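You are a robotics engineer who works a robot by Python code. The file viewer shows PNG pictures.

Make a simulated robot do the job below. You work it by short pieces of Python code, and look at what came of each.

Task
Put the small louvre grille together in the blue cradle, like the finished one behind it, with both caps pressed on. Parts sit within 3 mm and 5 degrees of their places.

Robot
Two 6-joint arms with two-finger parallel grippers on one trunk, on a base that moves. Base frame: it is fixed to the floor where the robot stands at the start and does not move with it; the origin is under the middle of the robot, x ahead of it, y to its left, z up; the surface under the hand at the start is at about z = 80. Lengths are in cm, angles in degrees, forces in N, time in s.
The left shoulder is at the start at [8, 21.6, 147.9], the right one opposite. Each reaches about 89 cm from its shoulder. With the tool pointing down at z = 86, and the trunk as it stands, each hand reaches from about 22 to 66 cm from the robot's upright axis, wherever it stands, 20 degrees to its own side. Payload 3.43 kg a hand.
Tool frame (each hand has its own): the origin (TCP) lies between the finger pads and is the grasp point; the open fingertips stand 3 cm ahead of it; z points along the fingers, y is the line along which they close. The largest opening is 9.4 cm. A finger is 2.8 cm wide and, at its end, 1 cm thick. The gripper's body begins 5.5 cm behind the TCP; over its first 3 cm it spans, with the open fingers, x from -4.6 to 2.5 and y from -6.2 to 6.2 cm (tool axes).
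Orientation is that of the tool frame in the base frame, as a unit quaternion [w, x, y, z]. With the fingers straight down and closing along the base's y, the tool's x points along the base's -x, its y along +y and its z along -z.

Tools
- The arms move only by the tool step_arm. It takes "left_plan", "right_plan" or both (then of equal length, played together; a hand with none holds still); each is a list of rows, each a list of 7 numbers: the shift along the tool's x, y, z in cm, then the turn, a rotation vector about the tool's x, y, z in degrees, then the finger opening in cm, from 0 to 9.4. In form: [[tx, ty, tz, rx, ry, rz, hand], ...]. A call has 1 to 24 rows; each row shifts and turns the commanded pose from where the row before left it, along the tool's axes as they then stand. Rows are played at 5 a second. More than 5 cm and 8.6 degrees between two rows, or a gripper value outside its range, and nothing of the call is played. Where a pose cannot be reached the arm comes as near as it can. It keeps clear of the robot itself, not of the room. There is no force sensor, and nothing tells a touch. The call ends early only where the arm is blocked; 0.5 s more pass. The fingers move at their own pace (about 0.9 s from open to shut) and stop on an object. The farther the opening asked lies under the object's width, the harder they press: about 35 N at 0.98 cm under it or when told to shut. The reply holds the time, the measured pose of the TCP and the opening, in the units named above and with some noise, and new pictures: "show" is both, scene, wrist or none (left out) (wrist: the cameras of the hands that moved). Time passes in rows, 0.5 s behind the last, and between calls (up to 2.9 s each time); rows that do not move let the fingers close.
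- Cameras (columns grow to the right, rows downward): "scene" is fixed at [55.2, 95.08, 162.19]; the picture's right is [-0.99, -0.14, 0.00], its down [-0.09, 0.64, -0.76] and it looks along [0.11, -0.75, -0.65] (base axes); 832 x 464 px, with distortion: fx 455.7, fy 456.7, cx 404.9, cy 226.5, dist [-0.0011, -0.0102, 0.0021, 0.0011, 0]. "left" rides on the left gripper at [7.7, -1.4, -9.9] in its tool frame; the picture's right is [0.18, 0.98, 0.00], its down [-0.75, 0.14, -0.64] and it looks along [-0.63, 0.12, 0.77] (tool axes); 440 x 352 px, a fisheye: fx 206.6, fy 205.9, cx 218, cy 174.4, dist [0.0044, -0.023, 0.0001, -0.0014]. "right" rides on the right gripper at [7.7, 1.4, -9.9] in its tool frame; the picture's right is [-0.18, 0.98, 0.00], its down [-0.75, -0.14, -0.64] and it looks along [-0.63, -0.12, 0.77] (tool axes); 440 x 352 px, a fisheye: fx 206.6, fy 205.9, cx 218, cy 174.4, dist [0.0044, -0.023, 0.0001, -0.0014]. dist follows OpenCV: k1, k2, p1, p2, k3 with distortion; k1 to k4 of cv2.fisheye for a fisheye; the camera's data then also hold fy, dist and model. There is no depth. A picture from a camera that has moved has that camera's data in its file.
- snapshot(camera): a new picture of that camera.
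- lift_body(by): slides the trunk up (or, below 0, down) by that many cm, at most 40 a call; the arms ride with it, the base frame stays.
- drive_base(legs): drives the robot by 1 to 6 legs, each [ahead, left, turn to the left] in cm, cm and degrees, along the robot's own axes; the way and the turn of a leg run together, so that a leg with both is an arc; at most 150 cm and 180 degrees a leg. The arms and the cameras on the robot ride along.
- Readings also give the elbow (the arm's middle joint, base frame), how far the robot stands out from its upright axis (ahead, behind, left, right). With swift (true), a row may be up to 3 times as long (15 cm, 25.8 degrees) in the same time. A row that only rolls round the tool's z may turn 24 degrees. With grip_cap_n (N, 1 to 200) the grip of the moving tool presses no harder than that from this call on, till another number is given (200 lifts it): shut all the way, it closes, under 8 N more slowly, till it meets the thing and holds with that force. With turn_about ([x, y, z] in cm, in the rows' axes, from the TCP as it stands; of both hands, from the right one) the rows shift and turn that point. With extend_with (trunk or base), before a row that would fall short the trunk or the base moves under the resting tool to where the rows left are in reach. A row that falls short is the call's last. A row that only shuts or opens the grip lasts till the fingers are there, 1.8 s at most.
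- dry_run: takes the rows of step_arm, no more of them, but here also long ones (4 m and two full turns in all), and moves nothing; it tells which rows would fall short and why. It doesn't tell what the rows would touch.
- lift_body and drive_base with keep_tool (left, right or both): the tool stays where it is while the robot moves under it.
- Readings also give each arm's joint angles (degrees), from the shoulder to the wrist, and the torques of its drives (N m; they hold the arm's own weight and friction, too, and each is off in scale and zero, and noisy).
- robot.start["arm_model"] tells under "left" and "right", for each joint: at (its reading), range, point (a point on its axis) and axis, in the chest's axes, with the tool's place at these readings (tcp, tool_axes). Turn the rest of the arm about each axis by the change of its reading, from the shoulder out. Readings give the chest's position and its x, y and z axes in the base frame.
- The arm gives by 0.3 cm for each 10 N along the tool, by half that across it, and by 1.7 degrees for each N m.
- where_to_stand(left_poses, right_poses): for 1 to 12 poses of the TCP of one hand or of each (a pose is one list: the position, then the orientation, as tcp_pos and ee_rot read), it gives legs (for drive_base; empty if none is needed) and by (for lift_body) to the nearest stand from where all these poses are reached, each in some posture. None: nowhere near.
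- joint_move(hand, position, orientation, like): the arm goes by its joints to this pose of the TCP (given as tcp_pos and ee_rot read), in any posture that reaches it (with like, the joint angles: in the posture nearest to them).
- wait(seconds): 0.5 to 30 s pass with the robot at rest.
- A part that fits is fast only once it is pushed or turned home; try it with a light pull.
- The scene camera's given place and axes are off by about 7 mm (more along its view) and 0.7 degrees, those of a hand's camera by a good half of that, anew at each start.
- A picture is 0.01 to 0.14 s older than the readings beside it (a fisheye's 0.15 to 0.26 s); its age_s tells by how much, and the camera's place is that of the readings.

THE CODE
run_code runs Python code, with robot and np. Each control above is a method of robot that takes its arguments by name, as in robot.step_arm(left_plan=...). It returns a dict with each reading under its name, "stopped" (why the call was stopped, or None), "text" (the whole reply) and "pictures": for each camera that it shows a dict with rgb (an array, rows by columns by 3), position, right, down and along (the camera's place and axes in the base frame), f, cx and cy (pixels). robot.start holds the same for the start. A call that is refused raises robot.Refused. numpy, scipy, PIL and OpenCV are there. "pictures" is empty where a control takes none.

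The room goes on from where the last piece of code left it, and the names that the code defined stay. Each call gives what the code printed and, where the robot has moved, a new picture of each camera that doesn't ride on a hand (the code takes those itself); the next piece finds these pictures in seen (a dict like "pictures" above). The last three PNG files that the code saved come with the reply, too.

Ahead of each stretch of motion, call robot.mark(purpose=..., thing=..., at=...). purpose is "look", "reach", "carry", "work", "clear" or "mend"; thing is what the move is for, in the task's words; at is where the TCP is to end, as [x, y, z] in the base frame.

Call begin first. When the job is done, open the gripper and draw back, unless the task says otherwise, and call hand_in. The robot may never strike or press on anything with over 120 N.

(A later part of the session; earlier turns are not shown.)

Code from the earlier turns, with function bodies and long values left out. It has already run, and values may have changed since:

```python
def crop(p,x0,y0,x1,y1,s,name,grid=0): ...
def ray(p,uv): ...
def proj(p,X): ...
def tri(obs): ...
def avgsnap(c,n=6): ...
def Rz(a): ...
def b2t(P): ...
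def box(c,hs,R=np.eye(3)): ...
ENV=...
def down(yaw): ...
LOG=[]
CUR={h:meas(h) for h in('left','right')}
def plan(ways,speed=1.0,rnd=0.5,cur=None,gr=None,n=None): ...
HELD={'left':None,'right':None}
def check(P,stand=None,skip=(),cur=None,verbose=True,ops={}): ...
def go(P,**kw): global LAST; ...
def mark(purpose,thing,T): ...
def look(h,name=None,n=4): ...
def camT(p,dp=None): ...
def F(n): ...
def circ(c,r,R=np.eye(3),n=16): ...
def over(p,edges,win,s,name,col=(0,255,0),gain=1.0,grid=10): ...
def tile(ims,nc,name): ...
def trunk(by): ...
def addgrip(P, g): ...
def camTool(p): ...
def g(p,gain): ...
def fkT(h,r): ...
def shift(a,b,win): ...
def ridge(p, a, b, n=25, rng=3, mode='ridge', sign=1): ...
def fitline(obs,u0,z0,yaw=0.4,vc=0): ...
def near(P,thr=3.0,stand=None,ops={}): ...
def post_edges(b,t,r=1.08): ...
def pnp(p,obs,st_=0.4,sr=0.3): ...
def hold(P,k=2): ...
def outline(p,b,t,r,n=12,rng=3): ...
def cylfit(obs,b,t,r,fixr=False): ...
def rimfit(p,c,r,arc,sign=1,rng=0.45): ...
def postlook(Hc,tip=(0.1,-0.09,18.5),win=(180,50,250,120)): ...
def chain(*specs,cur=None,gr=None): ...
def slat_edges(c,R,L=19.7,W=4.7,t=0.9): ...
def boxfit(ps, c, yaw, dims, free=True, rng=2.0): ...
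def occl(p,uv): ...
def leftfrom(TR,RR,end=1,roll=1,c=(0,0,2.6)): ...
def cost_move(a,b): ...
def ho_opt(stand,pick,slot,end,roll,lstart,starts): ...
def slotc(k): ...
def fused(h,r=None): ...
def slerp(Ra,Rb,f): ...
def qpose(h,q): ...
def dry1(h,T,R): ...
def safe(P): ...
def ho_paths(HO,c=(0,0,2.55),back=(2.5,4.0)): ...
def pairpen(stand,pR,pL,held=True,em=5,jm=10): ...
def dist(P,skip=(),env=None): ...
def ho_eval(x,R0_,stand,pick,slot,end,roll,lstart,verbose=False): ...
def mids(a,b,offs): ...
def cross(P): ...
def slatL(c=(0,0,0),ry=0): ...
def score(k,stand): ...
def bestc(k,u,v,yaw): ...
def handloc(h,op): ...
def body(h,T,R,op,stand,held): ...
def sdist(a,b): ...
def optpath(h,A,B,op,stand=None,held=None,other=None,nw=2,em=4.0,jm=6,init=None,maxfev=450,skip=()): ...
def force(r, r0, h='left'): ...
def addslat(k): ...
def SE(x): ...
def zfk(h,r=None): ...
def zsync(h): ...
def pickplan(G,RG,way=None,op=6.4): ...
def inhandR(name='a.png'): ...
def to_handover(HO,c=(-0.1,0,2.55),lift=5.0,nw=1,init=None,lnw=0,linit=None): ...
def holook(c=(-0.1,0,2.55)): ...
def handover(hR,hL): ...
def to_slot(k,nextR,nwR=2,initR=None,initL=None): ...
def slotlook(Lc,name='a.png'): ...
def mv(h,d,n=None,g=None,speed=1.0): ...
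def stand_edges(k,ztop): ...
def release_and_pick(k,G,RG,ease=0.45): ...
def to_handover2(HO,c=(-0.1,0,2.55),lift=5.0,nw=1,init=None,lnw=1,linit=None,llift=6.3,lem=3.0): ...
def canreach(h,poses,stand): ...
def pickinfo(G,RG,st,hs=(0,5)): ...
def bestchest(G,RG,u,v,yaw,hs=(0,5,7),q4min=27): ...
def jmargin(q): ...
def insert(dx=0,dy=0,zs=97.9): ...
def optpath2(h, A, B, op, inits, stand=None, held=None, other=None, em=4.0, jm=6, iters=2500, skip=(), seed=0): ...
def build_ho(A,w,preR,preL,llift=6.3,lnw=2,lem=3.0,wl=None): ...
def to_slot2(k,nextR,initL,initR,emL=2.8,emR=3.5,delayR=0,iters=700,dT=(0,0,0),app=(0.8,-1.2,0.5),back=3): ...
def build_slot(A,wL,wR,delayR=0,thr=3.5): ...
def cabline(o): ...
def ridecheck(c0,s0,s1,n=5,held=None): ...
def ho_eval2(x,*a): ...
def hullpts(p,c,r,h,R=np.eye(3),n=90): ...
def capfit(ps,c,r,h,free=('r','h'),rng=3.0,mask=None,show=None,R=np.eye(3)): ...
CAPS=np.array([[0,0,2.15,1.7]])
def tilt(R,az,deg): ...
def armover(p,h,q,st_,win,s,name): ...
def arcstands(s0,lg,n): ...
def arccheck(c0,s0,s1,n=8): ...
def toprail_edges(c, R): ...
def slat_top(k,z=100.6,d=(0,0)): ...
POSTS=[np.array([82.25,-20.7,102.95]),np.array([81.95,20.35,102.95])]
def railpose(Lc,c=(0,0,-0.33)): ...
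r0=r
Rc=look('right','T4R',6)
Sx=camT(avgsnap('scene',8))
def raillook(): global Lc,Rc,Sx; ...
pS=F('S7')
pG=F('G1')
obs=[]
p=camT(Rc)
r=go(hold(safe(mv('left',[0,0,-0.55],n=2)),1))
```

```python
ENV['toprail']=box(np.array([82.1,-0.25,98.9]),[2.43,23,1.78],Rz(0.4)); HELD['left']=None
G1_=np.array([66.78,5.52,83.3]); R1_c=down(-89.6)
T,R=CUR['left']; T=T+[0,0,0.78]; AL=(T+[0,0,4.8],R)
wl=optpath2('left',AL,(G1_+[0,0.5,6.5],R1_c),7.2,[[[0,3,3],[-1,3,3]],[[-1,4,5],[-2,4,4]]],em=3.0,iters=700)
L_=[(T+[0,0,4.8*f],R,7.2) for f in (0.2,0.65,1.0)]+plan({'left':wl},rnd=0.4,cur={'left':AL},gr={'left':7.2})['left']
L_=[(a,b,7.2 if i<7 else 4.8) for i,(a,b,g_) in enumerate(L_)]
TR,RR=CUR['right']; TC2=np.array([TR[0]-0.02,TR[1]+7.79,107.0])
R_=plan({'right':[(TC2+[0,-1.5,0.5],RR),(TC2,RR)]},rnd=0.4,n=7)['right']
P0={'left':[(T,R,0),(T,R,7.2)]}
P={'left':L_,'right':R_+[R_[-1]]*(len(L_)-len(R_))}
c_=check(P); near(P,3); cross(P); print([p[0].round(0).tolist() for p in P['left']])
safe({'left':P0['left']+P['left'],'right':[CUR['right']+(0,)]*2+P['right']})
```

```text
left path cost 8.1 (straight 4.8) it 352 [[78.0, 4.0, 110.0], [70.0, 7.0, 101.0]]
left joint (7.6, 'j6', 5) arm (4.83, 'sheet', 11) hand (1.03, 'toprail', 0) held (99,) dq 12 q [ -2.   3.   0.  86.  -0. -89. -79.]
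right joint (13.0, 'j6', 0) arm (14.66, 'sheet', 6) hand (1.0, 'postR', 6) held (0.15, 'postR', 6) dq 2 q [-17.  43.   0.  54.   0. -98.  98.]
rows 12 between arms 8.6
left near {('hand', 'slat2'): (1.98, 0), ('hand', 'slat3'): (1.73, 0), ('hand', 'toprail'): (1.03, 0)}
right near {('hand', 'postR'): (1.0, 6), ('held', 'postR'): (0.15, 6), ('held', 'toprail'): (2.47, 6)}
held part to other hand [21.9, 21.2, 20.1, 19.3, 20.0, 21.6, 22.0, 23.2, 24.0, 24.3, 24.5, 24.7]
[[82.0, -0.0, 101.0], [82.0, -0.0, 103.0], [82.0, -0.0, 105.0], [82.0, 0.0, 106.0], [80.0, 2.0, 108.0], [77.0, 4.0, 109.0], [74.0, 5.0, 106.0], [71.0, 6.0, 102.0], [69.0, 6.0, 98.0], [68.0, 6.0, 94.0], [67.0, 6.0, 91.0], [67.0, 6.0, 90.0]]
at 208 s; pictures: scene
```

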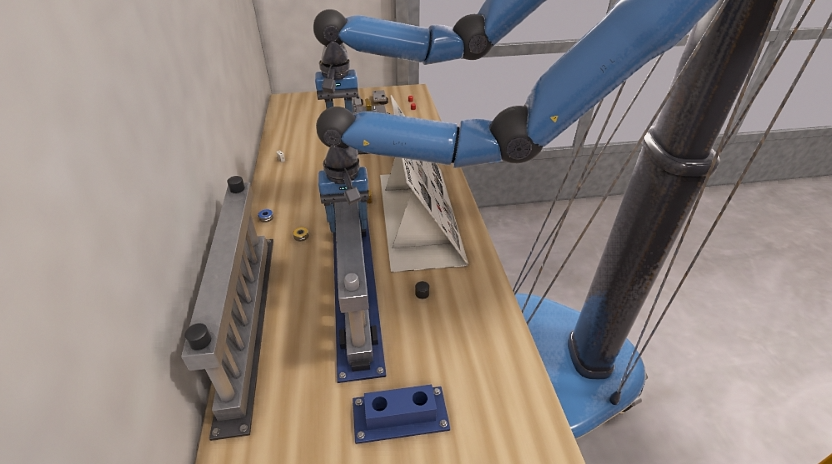

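```python
mark('clear','top rail',AL[0]); r=go(P0); assert r['left_grip_width']>6.8
mark('carry','cap',TC2); r=go(hold(P,2)); r0=r
Rc=look('right','K3',6); Lc=look('left','K1',6); print(b2t(Rc['T']),b2t(Lc['T']))
capE=circ(np.array([0,0,1.0]),1.62,np.eye(3))+circ(np.array([0,0,3.3]),1.62,np.eye(3))
PR_=np.array([82.25,-20.86,102.95])
a=over(camT(Rc),circ(PR_,1.0,np.eye(3))+circ(PR_-[0,0,2.28],1.22,np.eye(3)),(170,90,260,190),8,'t.png'); b=crop(Rc,170,90,260,190,8,'t.png'); tile([a,b],2,'a.png')
p=camT(Lc); x1=capfit([p],np.array([66.78,5.52,80]),1.62,2.32)
over(p,circ(x1[:3]+[0,0,x1[4]],x1[3],np.eye(3))+circ(x1[:3],x1[3],np.eye(3)),(150,60,290,180),6,'b.png')
```

```text
t 208.9 stopped None stand [ 19.04  -7.07  -8.93 150.53]
  left [ 82.06  -0.15 100.3 ] err [-0.18 -0.01  0.07] [ 0.16 -0.02  0.13] grip 7.26 q [-5.5, 30.0, 0.0, 66.4, -0.1, -96.3, -75.1] tq [0.44, 17.26, -0.82, 6.65, -0.01, 0.12, 0.08]
t 211.9 stopped None stand [ 19.05  -7.06  -8.94 150.53]
  left [66.53  5.9  89.79] err [-0.25 -0.12 -0.01] [ 0.14 -0.18  0.02] grip 4.84 q [-2.3, 2.2, 0.0, 87.0, -0.3, -89.0, -78.5] tq [0.22, 8.78, -1.26, 7.03, -0.03, 0.07, 0.12]
  right [ 82.04 -20.84 107.15] err [-0.28 -0.03  0.15] [0.   0.   0.08] grip 3.18 q [-17.4, 42.4, 0.0, 56.8, 0.0, -99.2, 97.9] tq [0.05, 18.91, 0.0, 6.95, 0.13, 0.06, -0.05]
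right cam-derived minus reading [0.25 0.16 0.08]
left cam-derived minus reading [0.1  0.01 0.14]
[ 82.17 -20.76 107.19] [66.58  5.91 89.86]
cap [66.8   5.49 80.    1.63  2.35] med res 0.11 [60]
at 212 s; pictures: scene, t.png, a.png, b.png
```

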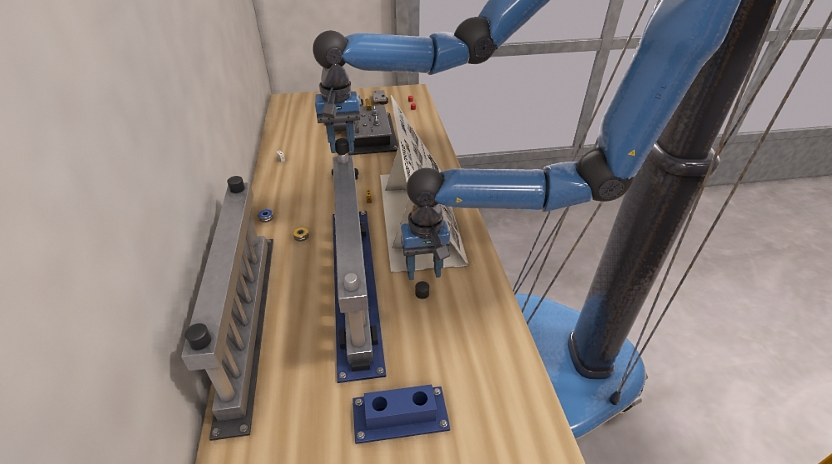

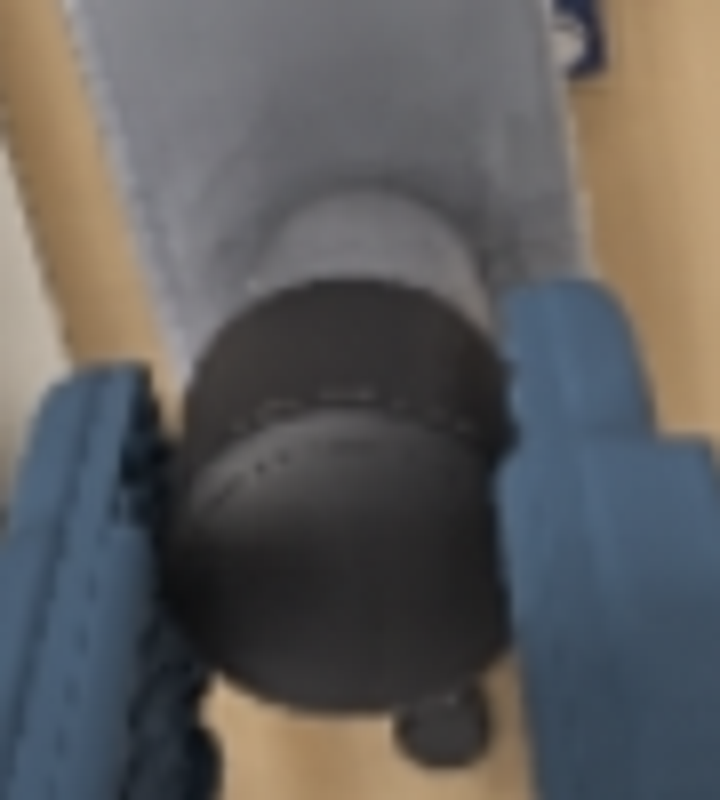

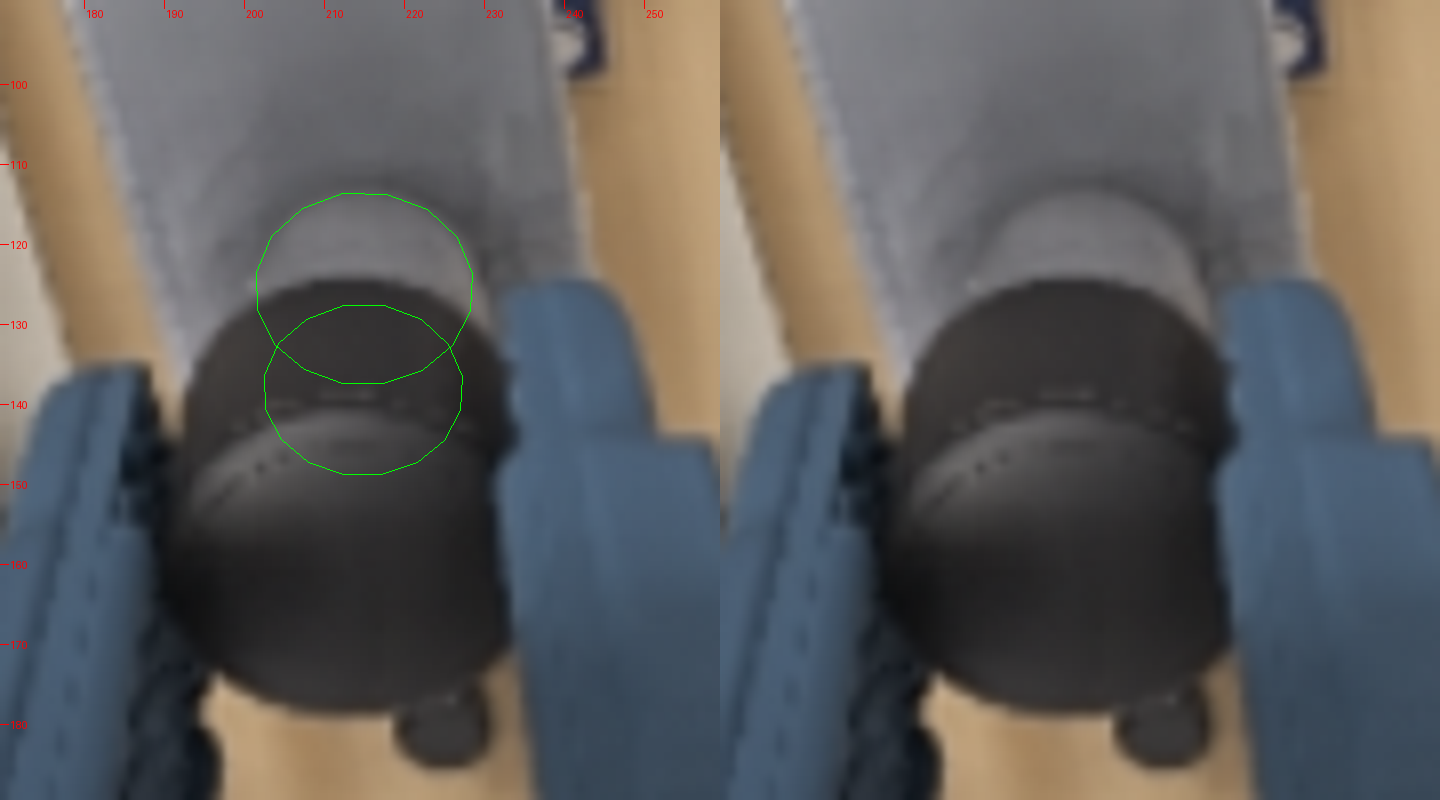

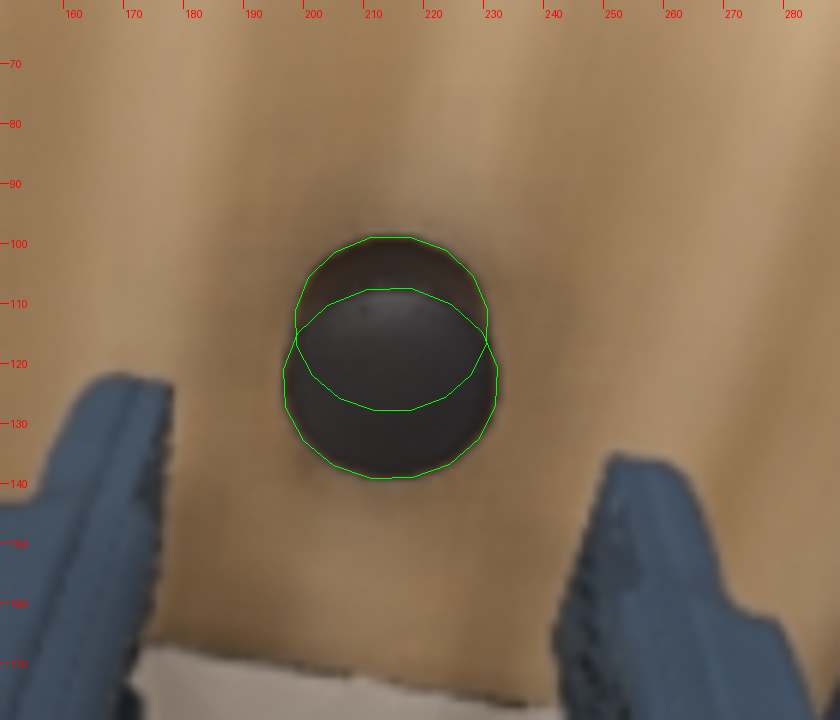

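```python
CUR['left']=(CUR['left'][0]+[-0.21,-0.11,0.03],CUR['left'][1]); G1_=np.array([66.8,5.49,83.3])
TR,RR=CUR['right']; T1=TR+[0.13,-0.02,0]
PL=chain(({'left':[(G1_+[0,0,3.4],R1_c),(G1_+[0,0,1.0],R1_c)]},dict(rnd=0.25,n=4)),({'left':[(G1_,R1_c)]},dict(n=2)))['left']
PR=plan({'right':[(T1+[0,0,-0.4],RR),(T1+[0,0,-1.7],RR)]},n=6,rnd=0.1)['right']
P={'left':PL,'right':PR}; c_=check(P); near({'left':PL},3); safe(P)
mark('carry','cap',T1-[0,0,2.8]); r=go(addgrip(P,{'left':0})); print(force(r,r0,'right'),zfk('right'))
def caplook(h,post,name='a.png'):
    p=look(h,None,4); print('TCP',b2t(p['T']))
    a=over(camTool(p),capE,(170,100,260,200),7,'t.png'); b=over(camT(p),circ(post-[0,0,2.28],1.22,np.eye(3)),(170,100,260,200),7,'t.png')
    S_=camT(avgsnap('scene',4)); uv=proj(S_,post).round().astype(int); c=over(S_,circ(np.r_[post[:2],101.0],1.62,np.eye(3))+circ(np.r_[post[:2],103.33],1.62,np.eye(3)),(uv[0]-22,uv[1]-25,uv[0]+23,uv[1]+25),14,'t.png')
    tile([a,b,c],3,name); return p
PR_=np.array([82.29,-20.81,102.95]); Rc=caplook('right',PR_)
Lc=look('left',None,4); over(camTool(Lc),capE,(170,100,260,200),7,'b.png')
```

```text
left joint (27.2, 'j6', 0) arm (3.16, 'sheet', 5) hand (0.4, 'table', 5) held (99,) dq 5 q [ -3.   6.   0.  71.  -0. -76. -78.]
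right joint (17.0, 'j6', 0) arm (13.73, 'sheet', 5) hand (-0.7, 'postR', 5) held (-1.55, 'postR', 5) dq 2 q [-17.  43.   0.  52.   0. -95.  98.]
rows 6 between arms 19.6
left near {('hand', 'sheet'): (2.67, 1), ('hand', 'cap1'): (0.89, 3), ('hand', 'table'): (0.4, 5)}
t 214.2 stopped None stand [ 19.01  -7.06  -8.94 150.53]
  left [66.76  5.6  83.44] err [-0.04  0.11  0.14] [ 0.14 -0.18  0.02] grip 3.17 q [-2.7, 5.4, 0.0, 71.3, -0.3, -76.5, -78.0] tq [0.42, 9.38, -1.45, 6.57, 0.01, 0.05, 0.11]
  right [ 82.23 -20.89 105.39] err [-0.23 -0.06  0.09] [0.   0.   0.08] grip 3.18 q [-17.4, 42.6, 0.0, 53.2, 0.0, -95.8, 97.9] tq [-0.26, 18.74, -0.01, 7.13, 0.11, 0.05, -0.07]
(np.float64(-0.5), np.float64(0.3)) 105.31633187062017
right cam-derived minus reading [0.21 0.26 0.18]
TCP [ 82.33 -20.77 105.48]
left cam-derived minus reading [ 0.08 -0.13  0.  ]
at 214 s; pictures: scene, t.png, a.png, b.png
```

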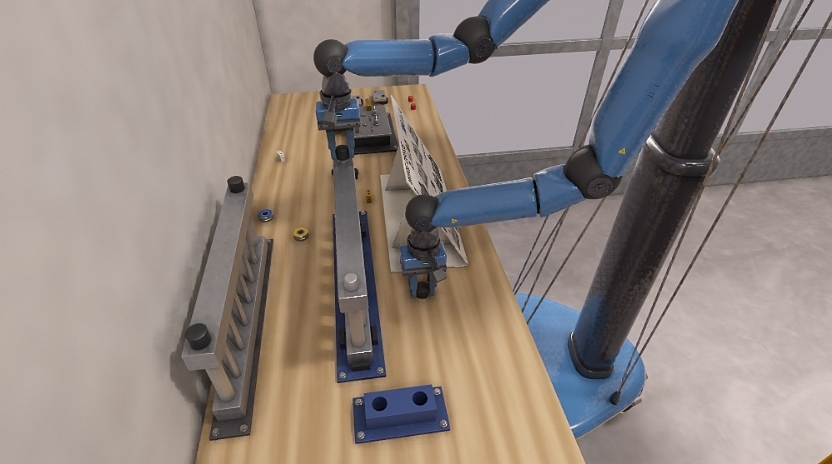

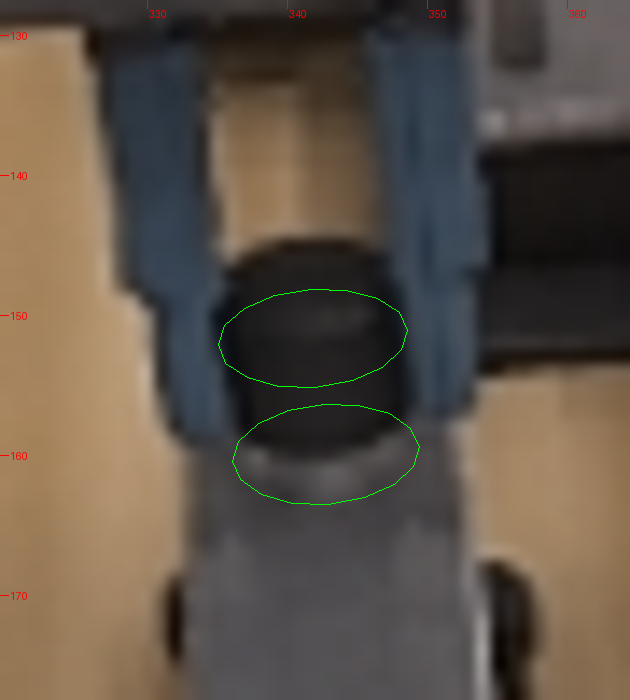

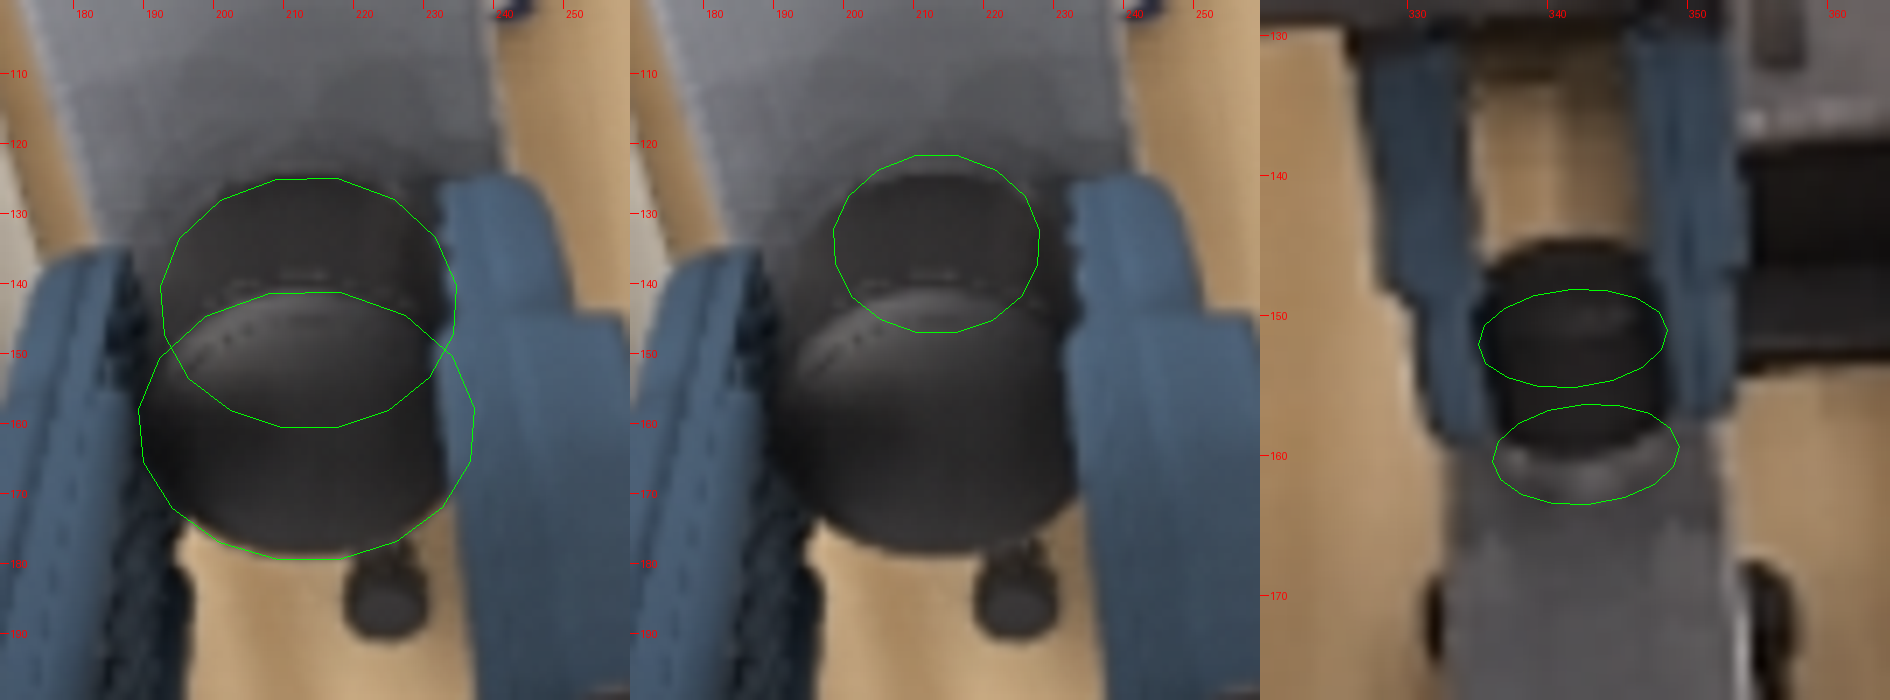

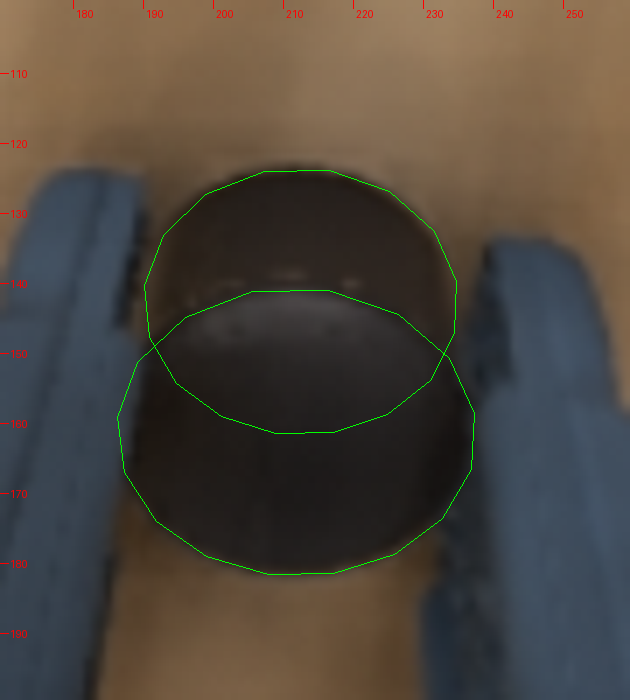

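```python
HELD['left']=CAPS; ENV.pop('cap1',None); r0=r
mark('work','cap',CUR['right'][0]-[0,0,1.1])
r=go(hold(safe(mv('right',[0,0,-1.7],n=4)),1)); print(force(r,r0,'right'),zfk('right')); Rc=caplook('right',PR_)
```

```text
t 215.3 stopped None stand [ 18.8   -6.92  -8.94 150.59]
  right [ 82.3  -20.93 104.43] err [-0.15 -0.09  0.83] [ 0.07 -0.09  0.08] grip 3.18 q [-17.3, 43.1, 0.0, 50.1, 0.1, -93.2, 97.8] tq [-0.14, 13.2, 0.15, 4.13, -0.01, 0.32, -0.05]
(np.float64(9.4), np.float64(9.4)) 104.10542755794116
right cam-derived minus reading [0.01 0.26 0.21]
TCP [ 82.3  -20.8  104.54]
at 215 s; pictures: scene, t.png, a.png
```

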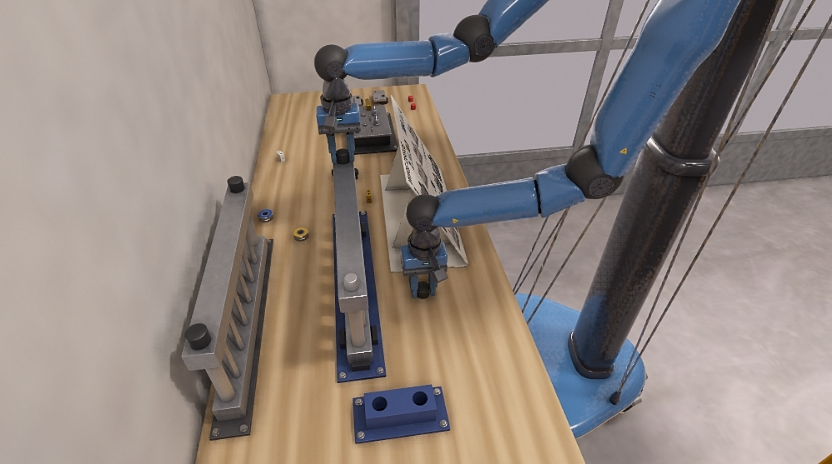

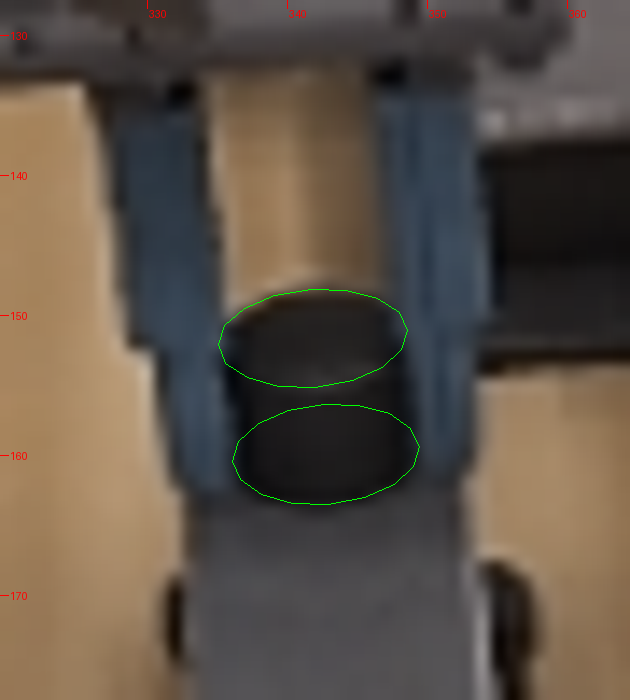

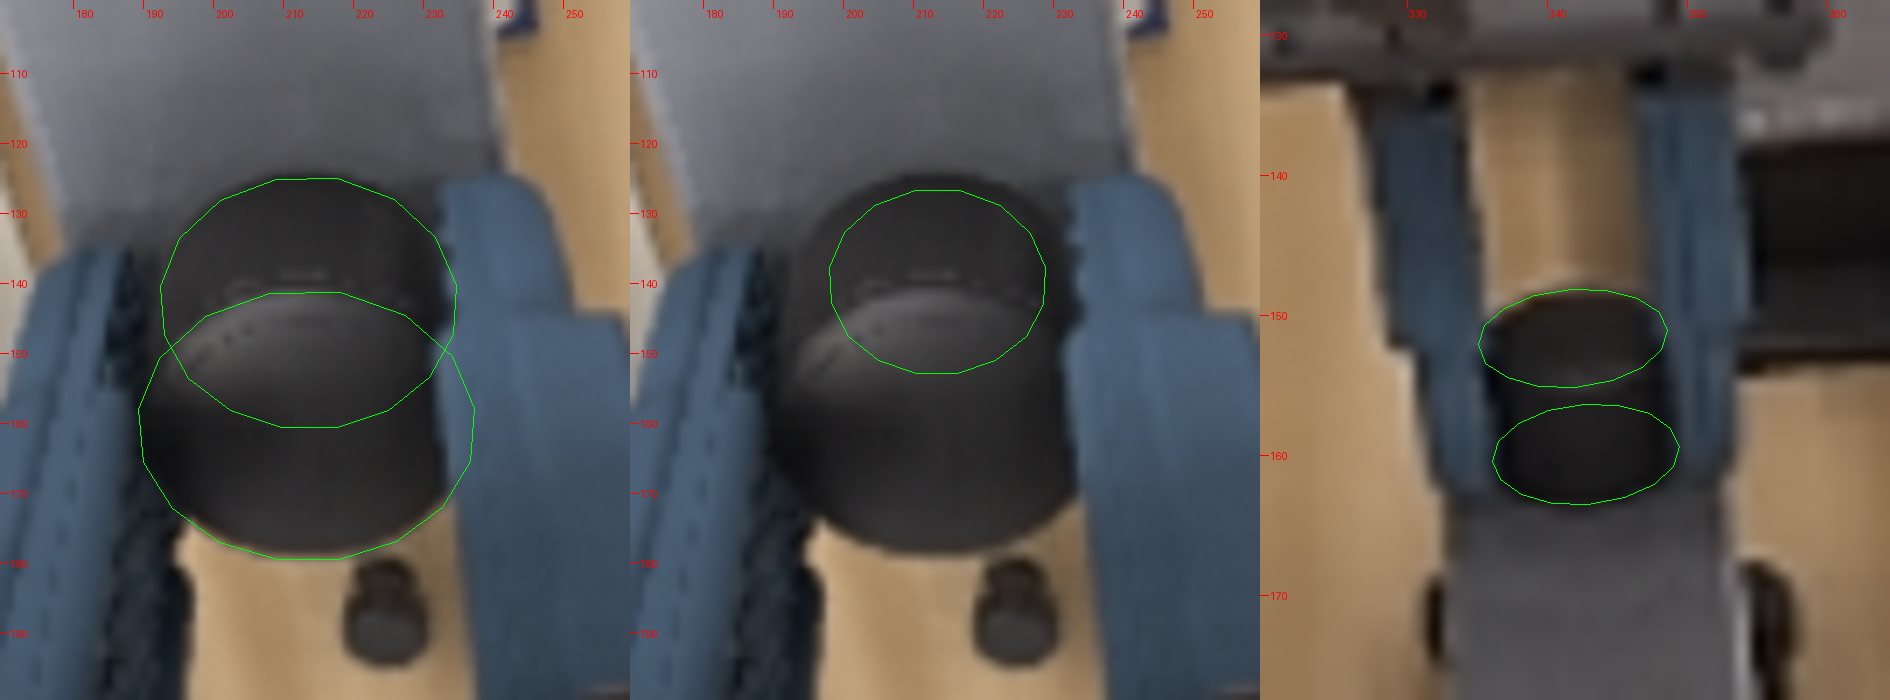

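```python
r=go(hold(safe(mv('right',[0,0,-1.4],n=4)),1)); print(force(r,r0,'right'),zfk('right')); Rc=caplook('right',PR_)
```

```text
t 216.5 stopped None stand [ 18.53  -6.93  -8.94 150.61]
  right [ 82.25 -20.75 104.21] err [-0.21  0.08  2.01] [ 0.05 -0.25  0.08] grip 3.18 q [-17.3, 44.0, 0.0, 47.8, 0.1, -91.8, 97.8] tq [0.67, 2.16, 0.15, -2.14, 0.01, 1.01, -0.01]
(np.float64(29.0), np.float64(28.0)) 103.76063989810777
right cam-derived minus reading [0.25 0.2  0.03]
TCP [ 82.37 -20.66 104.23]
at 217 s; pictures: scene, t.png, a.png
```

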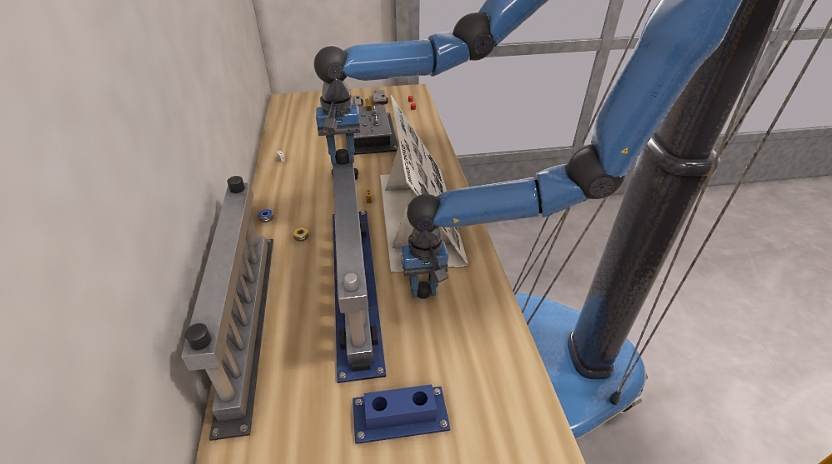

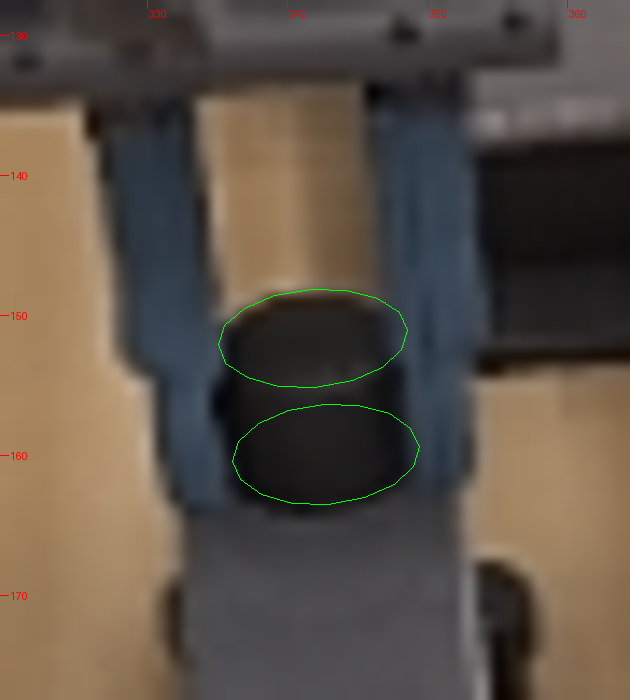

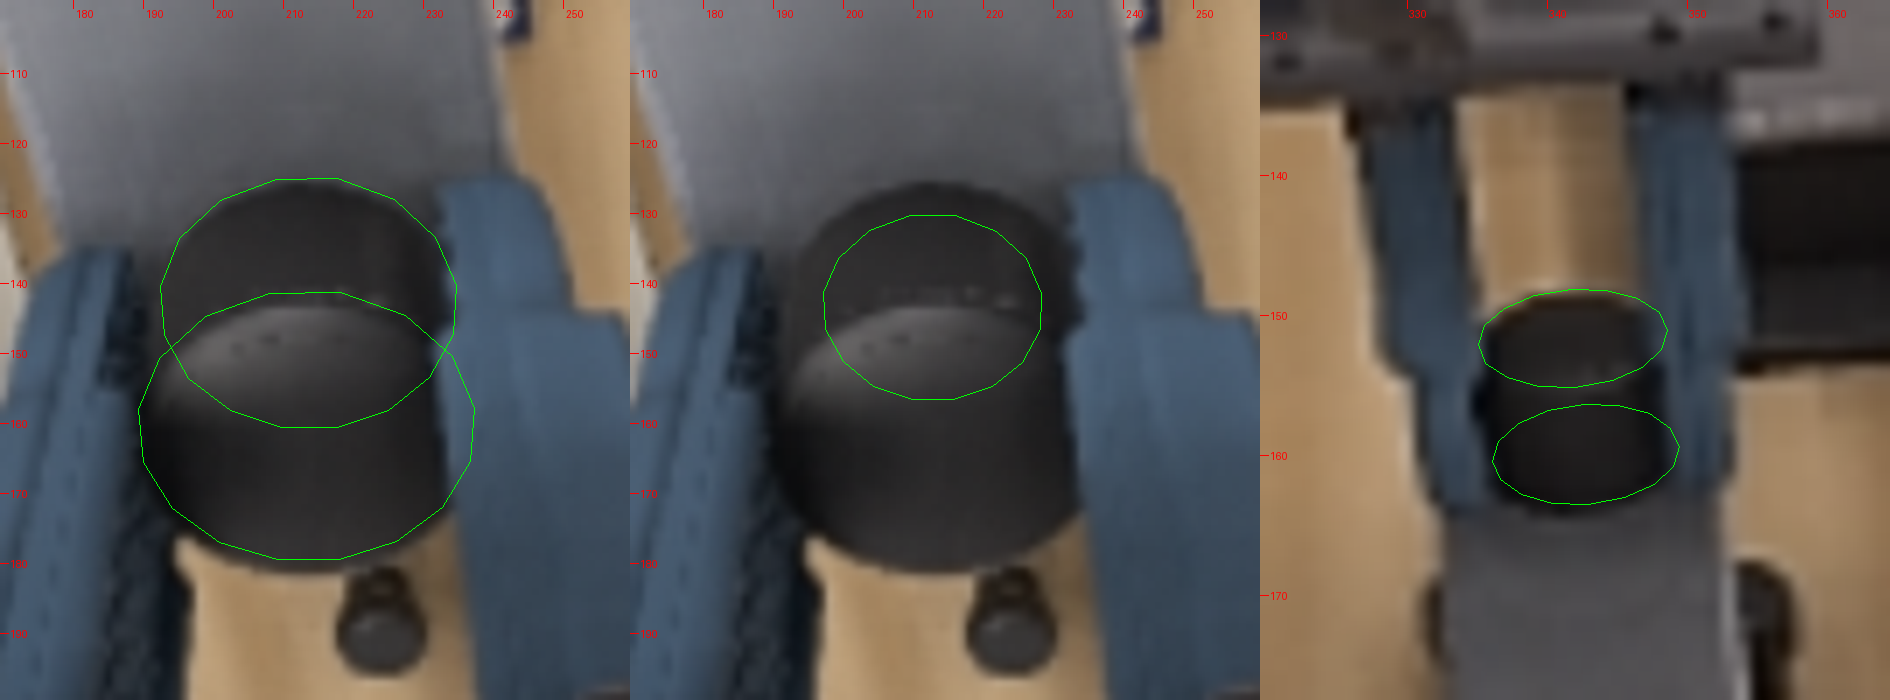

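```python
pS=F('S7')
def railend_fit(p,c,yaw,sg,z=None,L=23.0,W=2.42,Hh=3.55):
    # fit u,v of a top rail's end from its top-face edges in one picture, at height z
    x=np.array([c[0],c[1]]); z=c[2]
    def E(x):
        R=Rz(yaw); C=np.array([x[0],x[1],z])
        return [(C+R@[-W*0.7,sg*L,0],C+R@[W*0.7,sg*L,0]),(C+R@[-W,sg*(L-0.7),0],C+R@[-W,sg*(L-10),0]),(C+R@[W,sg*(L-0.7),0],C+R@[W,sg*(L-10),0])]
    return E
# model: left end in the scene picture
for zr in (100.67,):
    # end edge (bright ridge) and far long edge
    uv=ridge(pS,(104.2,31.3,zr),(107.8,31.3,zr),12,3,'ridge'); d=ray(pS,uv); X=pS['position']+d*((zr-pS['position'][2])/d[:,2])[:,None]; print('model end v',X[:,1].round(2),X[:,0].round(1))
    uvb=ridge(pS,(104.2,31.3,zr-3.55),(107.8,31.3,zr-3.55),12,2.5,'edge',0); d=ray(pS,uvb); Xb=pS['position']+d*((zr-3.55-pS['position'][2])/d[:,2])[:,None]; print('model end bottom v',Xb[:,1].round(2))
for zb in (100.67,100.85,101.0):
    capfit([pS],np.array([106.2,28.7,zb]),1.62,2.33,free=()); capfit([pS],np.array([106.2,-12.5,zb]),1.62,2.33,free=())
S8=camT(avgsnap('scene',8)); zr=100.67
uv=ridge(S8,(80.2,22.75,zr),(83.7,22.75,zr),12,3,'ridge'); d=ray(S8,uv); X=S8['position']+d*((zr-S8['position'][2])/d[:,2])[:,None]; print('my end v',X[:,1].round(2))
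print('my post top',rimfit(S8,POSTS[1],1.0,(0,354),-1,0.3))
```

```text
model end v [30.9  30.88 30.94 30.94 30.91 30.93 30.92 30.91 30.91 30.88 30.89 30.9 ] [104.3 104.6 105.  105.3 105.6 105.9 106.3 106.6 106.9 107.3 107.6 107.9]
model end bottom v [31.06 31.1  31.07 31.1  31.48 31.15 31.1  31.15 31.14 31.12 31.1  31.1 ]
cap [106.14  28.35 100.67   1.62   2.33] med res 0.21 [60]
cap [106.4  -12.86 100.67   1.62   2.33] med res 0.2 [60]
cap [106.06  28.49 100.85   1.62   2.33] med res 0.2 [60]
cap [106.32 -12.59 100.85   1.62   2.33] med res 0.17 [60]
cap [106.    28.61 101.     1.62   2.33] med res 0.22 [60]
cap [106.25 -12.37 101.     1.62   2.33] med res 0.15 [60]
my end v [22.66 22.67 22.63 22.62 22.67 22.71 22.67 22.65 22.67 22.69 22.67 22.67]
my post top (array([ 81.95,  20.26, 102.95]), 0.045)
at 217 s; pictures: none, as the robot has not moved
```

```python
r=go(hold(safe(mv('right',[0,0,104.6-CUR['right'][0][2]],n=4)),2)); print(force(r,r0,'right'),zfk('right')); Rc=caplook('right',PR_)
```

```text
t 217.8 stopped None stand [ 19.17  -6.94  -8.94 150.58]
  right [ 82.22 -20.84 104.67] err [-0.23 -0.01  0.07] [ 0.21 -0.27  0.01] grip 3.18 q [-17.4, 42.5, 0.0, 52.1, 0.1, -94.4, 97.9] tq [-0.06, 19.36, 0.21, 6.73, 0.05, -0.18, -0.07]
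(np.float64(1.2), np.float64(-1.1)) 104.59956957006075
right cam-derived minus reading [0.21 0.24 0.09]
TCP [ 82.32 -20.72 104.71]
at 218 s; pictures: scene, t.png, a.png
```

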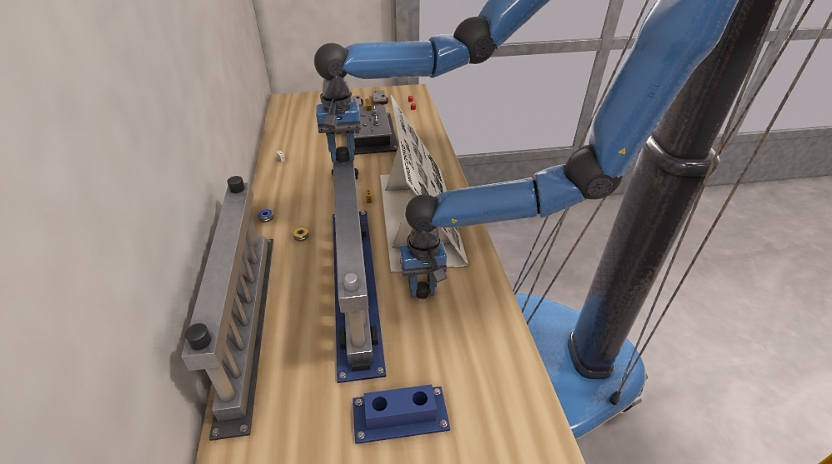

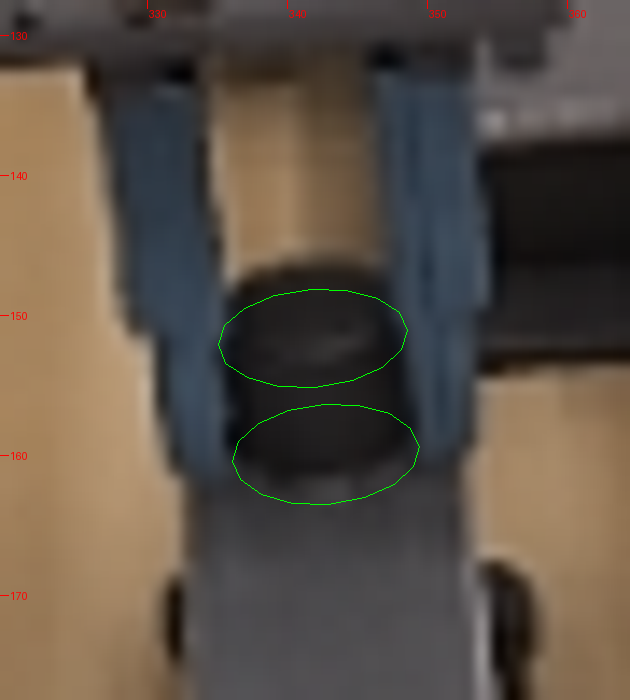

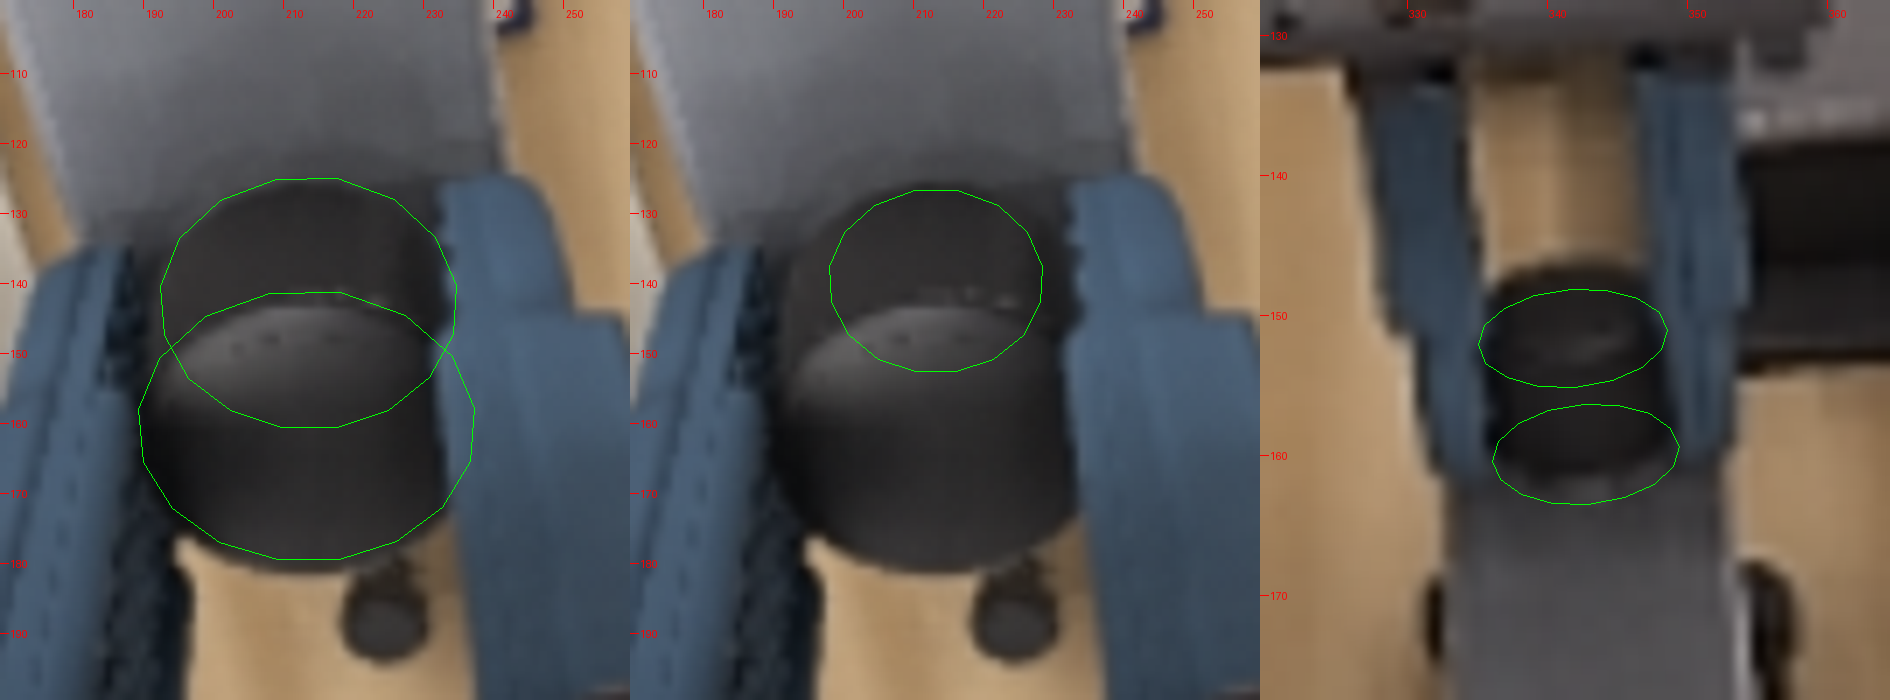

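```python
Lc=look('left','K4',6); p=camT(Lc); print(proj(p,np.array([82.25,-20.8,86])),proj(p,np.array([82.25,-20.8,96])))
crop(Lc,220,60,440,330,4,'a.png',20)
for i,(r_,c_) in enumerate(LOG):
    if 2.3<r_['left_grip_width']<3.1 or 2.3<r_['right_grip_width']<3.1: print(i,r_['t'],r_['left_grip_width'],np.round(r_['left_joint angles'][1:4:2]),r_['left_joint torques'][1:4:2],force(r_,LOG[i-1][0]))
```

```text
left cam-derived minus reading [ 0.04 -0.18  0.08]
[275.14 312.28] [280.01 363.3 ]
19 40.5 2.43 [16. 87.] [13.64, 6.72] (np.float64(0.2), np.float64(-1.5))
20 42.0 2.43 [18. 94.] [14.57, 6.83] (np.float64(-1.0), np.float64(-2.1))
21 45.4 2.43 [45. 48.] [20.88, 6.97] (np.float64(0.3), np.float64(-2.7))
22 47.2 2.43 [47. 36.] [21.34, 6.8] (np.float64(0.0), np.float64(-0.7))
23 48.3 2.43 [48. 32.] [20.05, 6.46] (np.float64(0.8), np.float64(2.2))
24 49.0 2.43 [50. 29.] [14.9, 3.57] (np.float64(9.3), np.float64(8.6))
26 54.4 2.45 [  5. 100.] [10.24, 6.24] (np.float64(0.5), np.float64(9.0))
27 57.3 2.45 [18. 93.] [14.15, 6.86] (np.float64(-2.3), np.float64(-4.5))
28 59.6 2.45 [17. 85.] [11.06, 4.82] (np.float64(7.0), np.float64(6.8))
at 218 s; pictures: a.png
```

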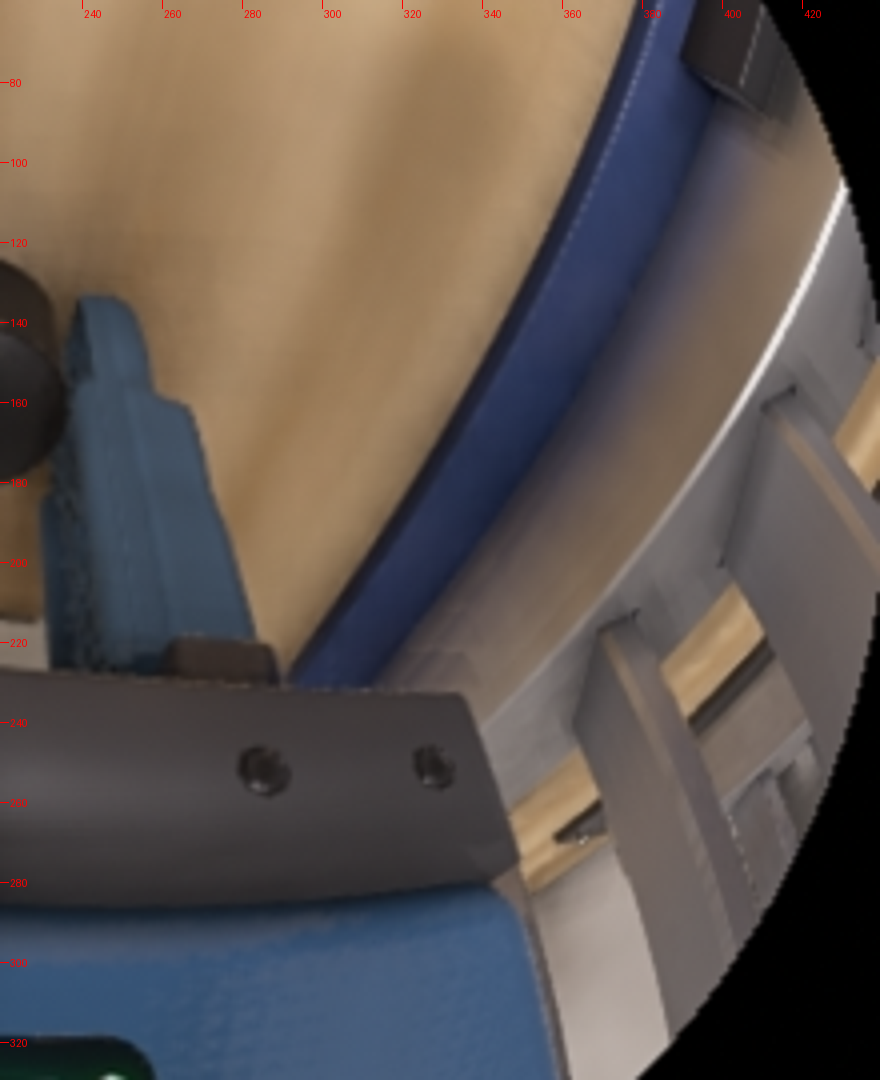

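```python
r1=r; mark('work','cap',[82.25,-20.8,103.9])
r=go(hold(safe(mv('right',[-0.2,0,100.95-CUR['right'][0][2]],n=7)),1)); print(force(r,r0,'right'),zfk('right')); Rc=caplook('right',PR_)
```

```text
t 219.5 stopped None stand [ 18.17  -6.87  -8.95 150.52]
  right [ 82.34 -20.76 104.03] err [0.09 0.08 3.08] [ 0.26 -0.53  0.01] grip 3.19 q [-17.3, 44.3, 0.0, 46.8, 0.2, -91.0, 97.7] tq [-1.41, -10.4, 0.03, -7.91, 0.2, 1.09, 0.03]
(np.float64(47.1), np.float64(49.0)) 103.51786456376743
right cam-derived minus reading [0.07 0.14 0.14]
TCP [ 82.37 -20.69 104.1 ]
at 220 s; pictures: scene, t.png, a.png
```

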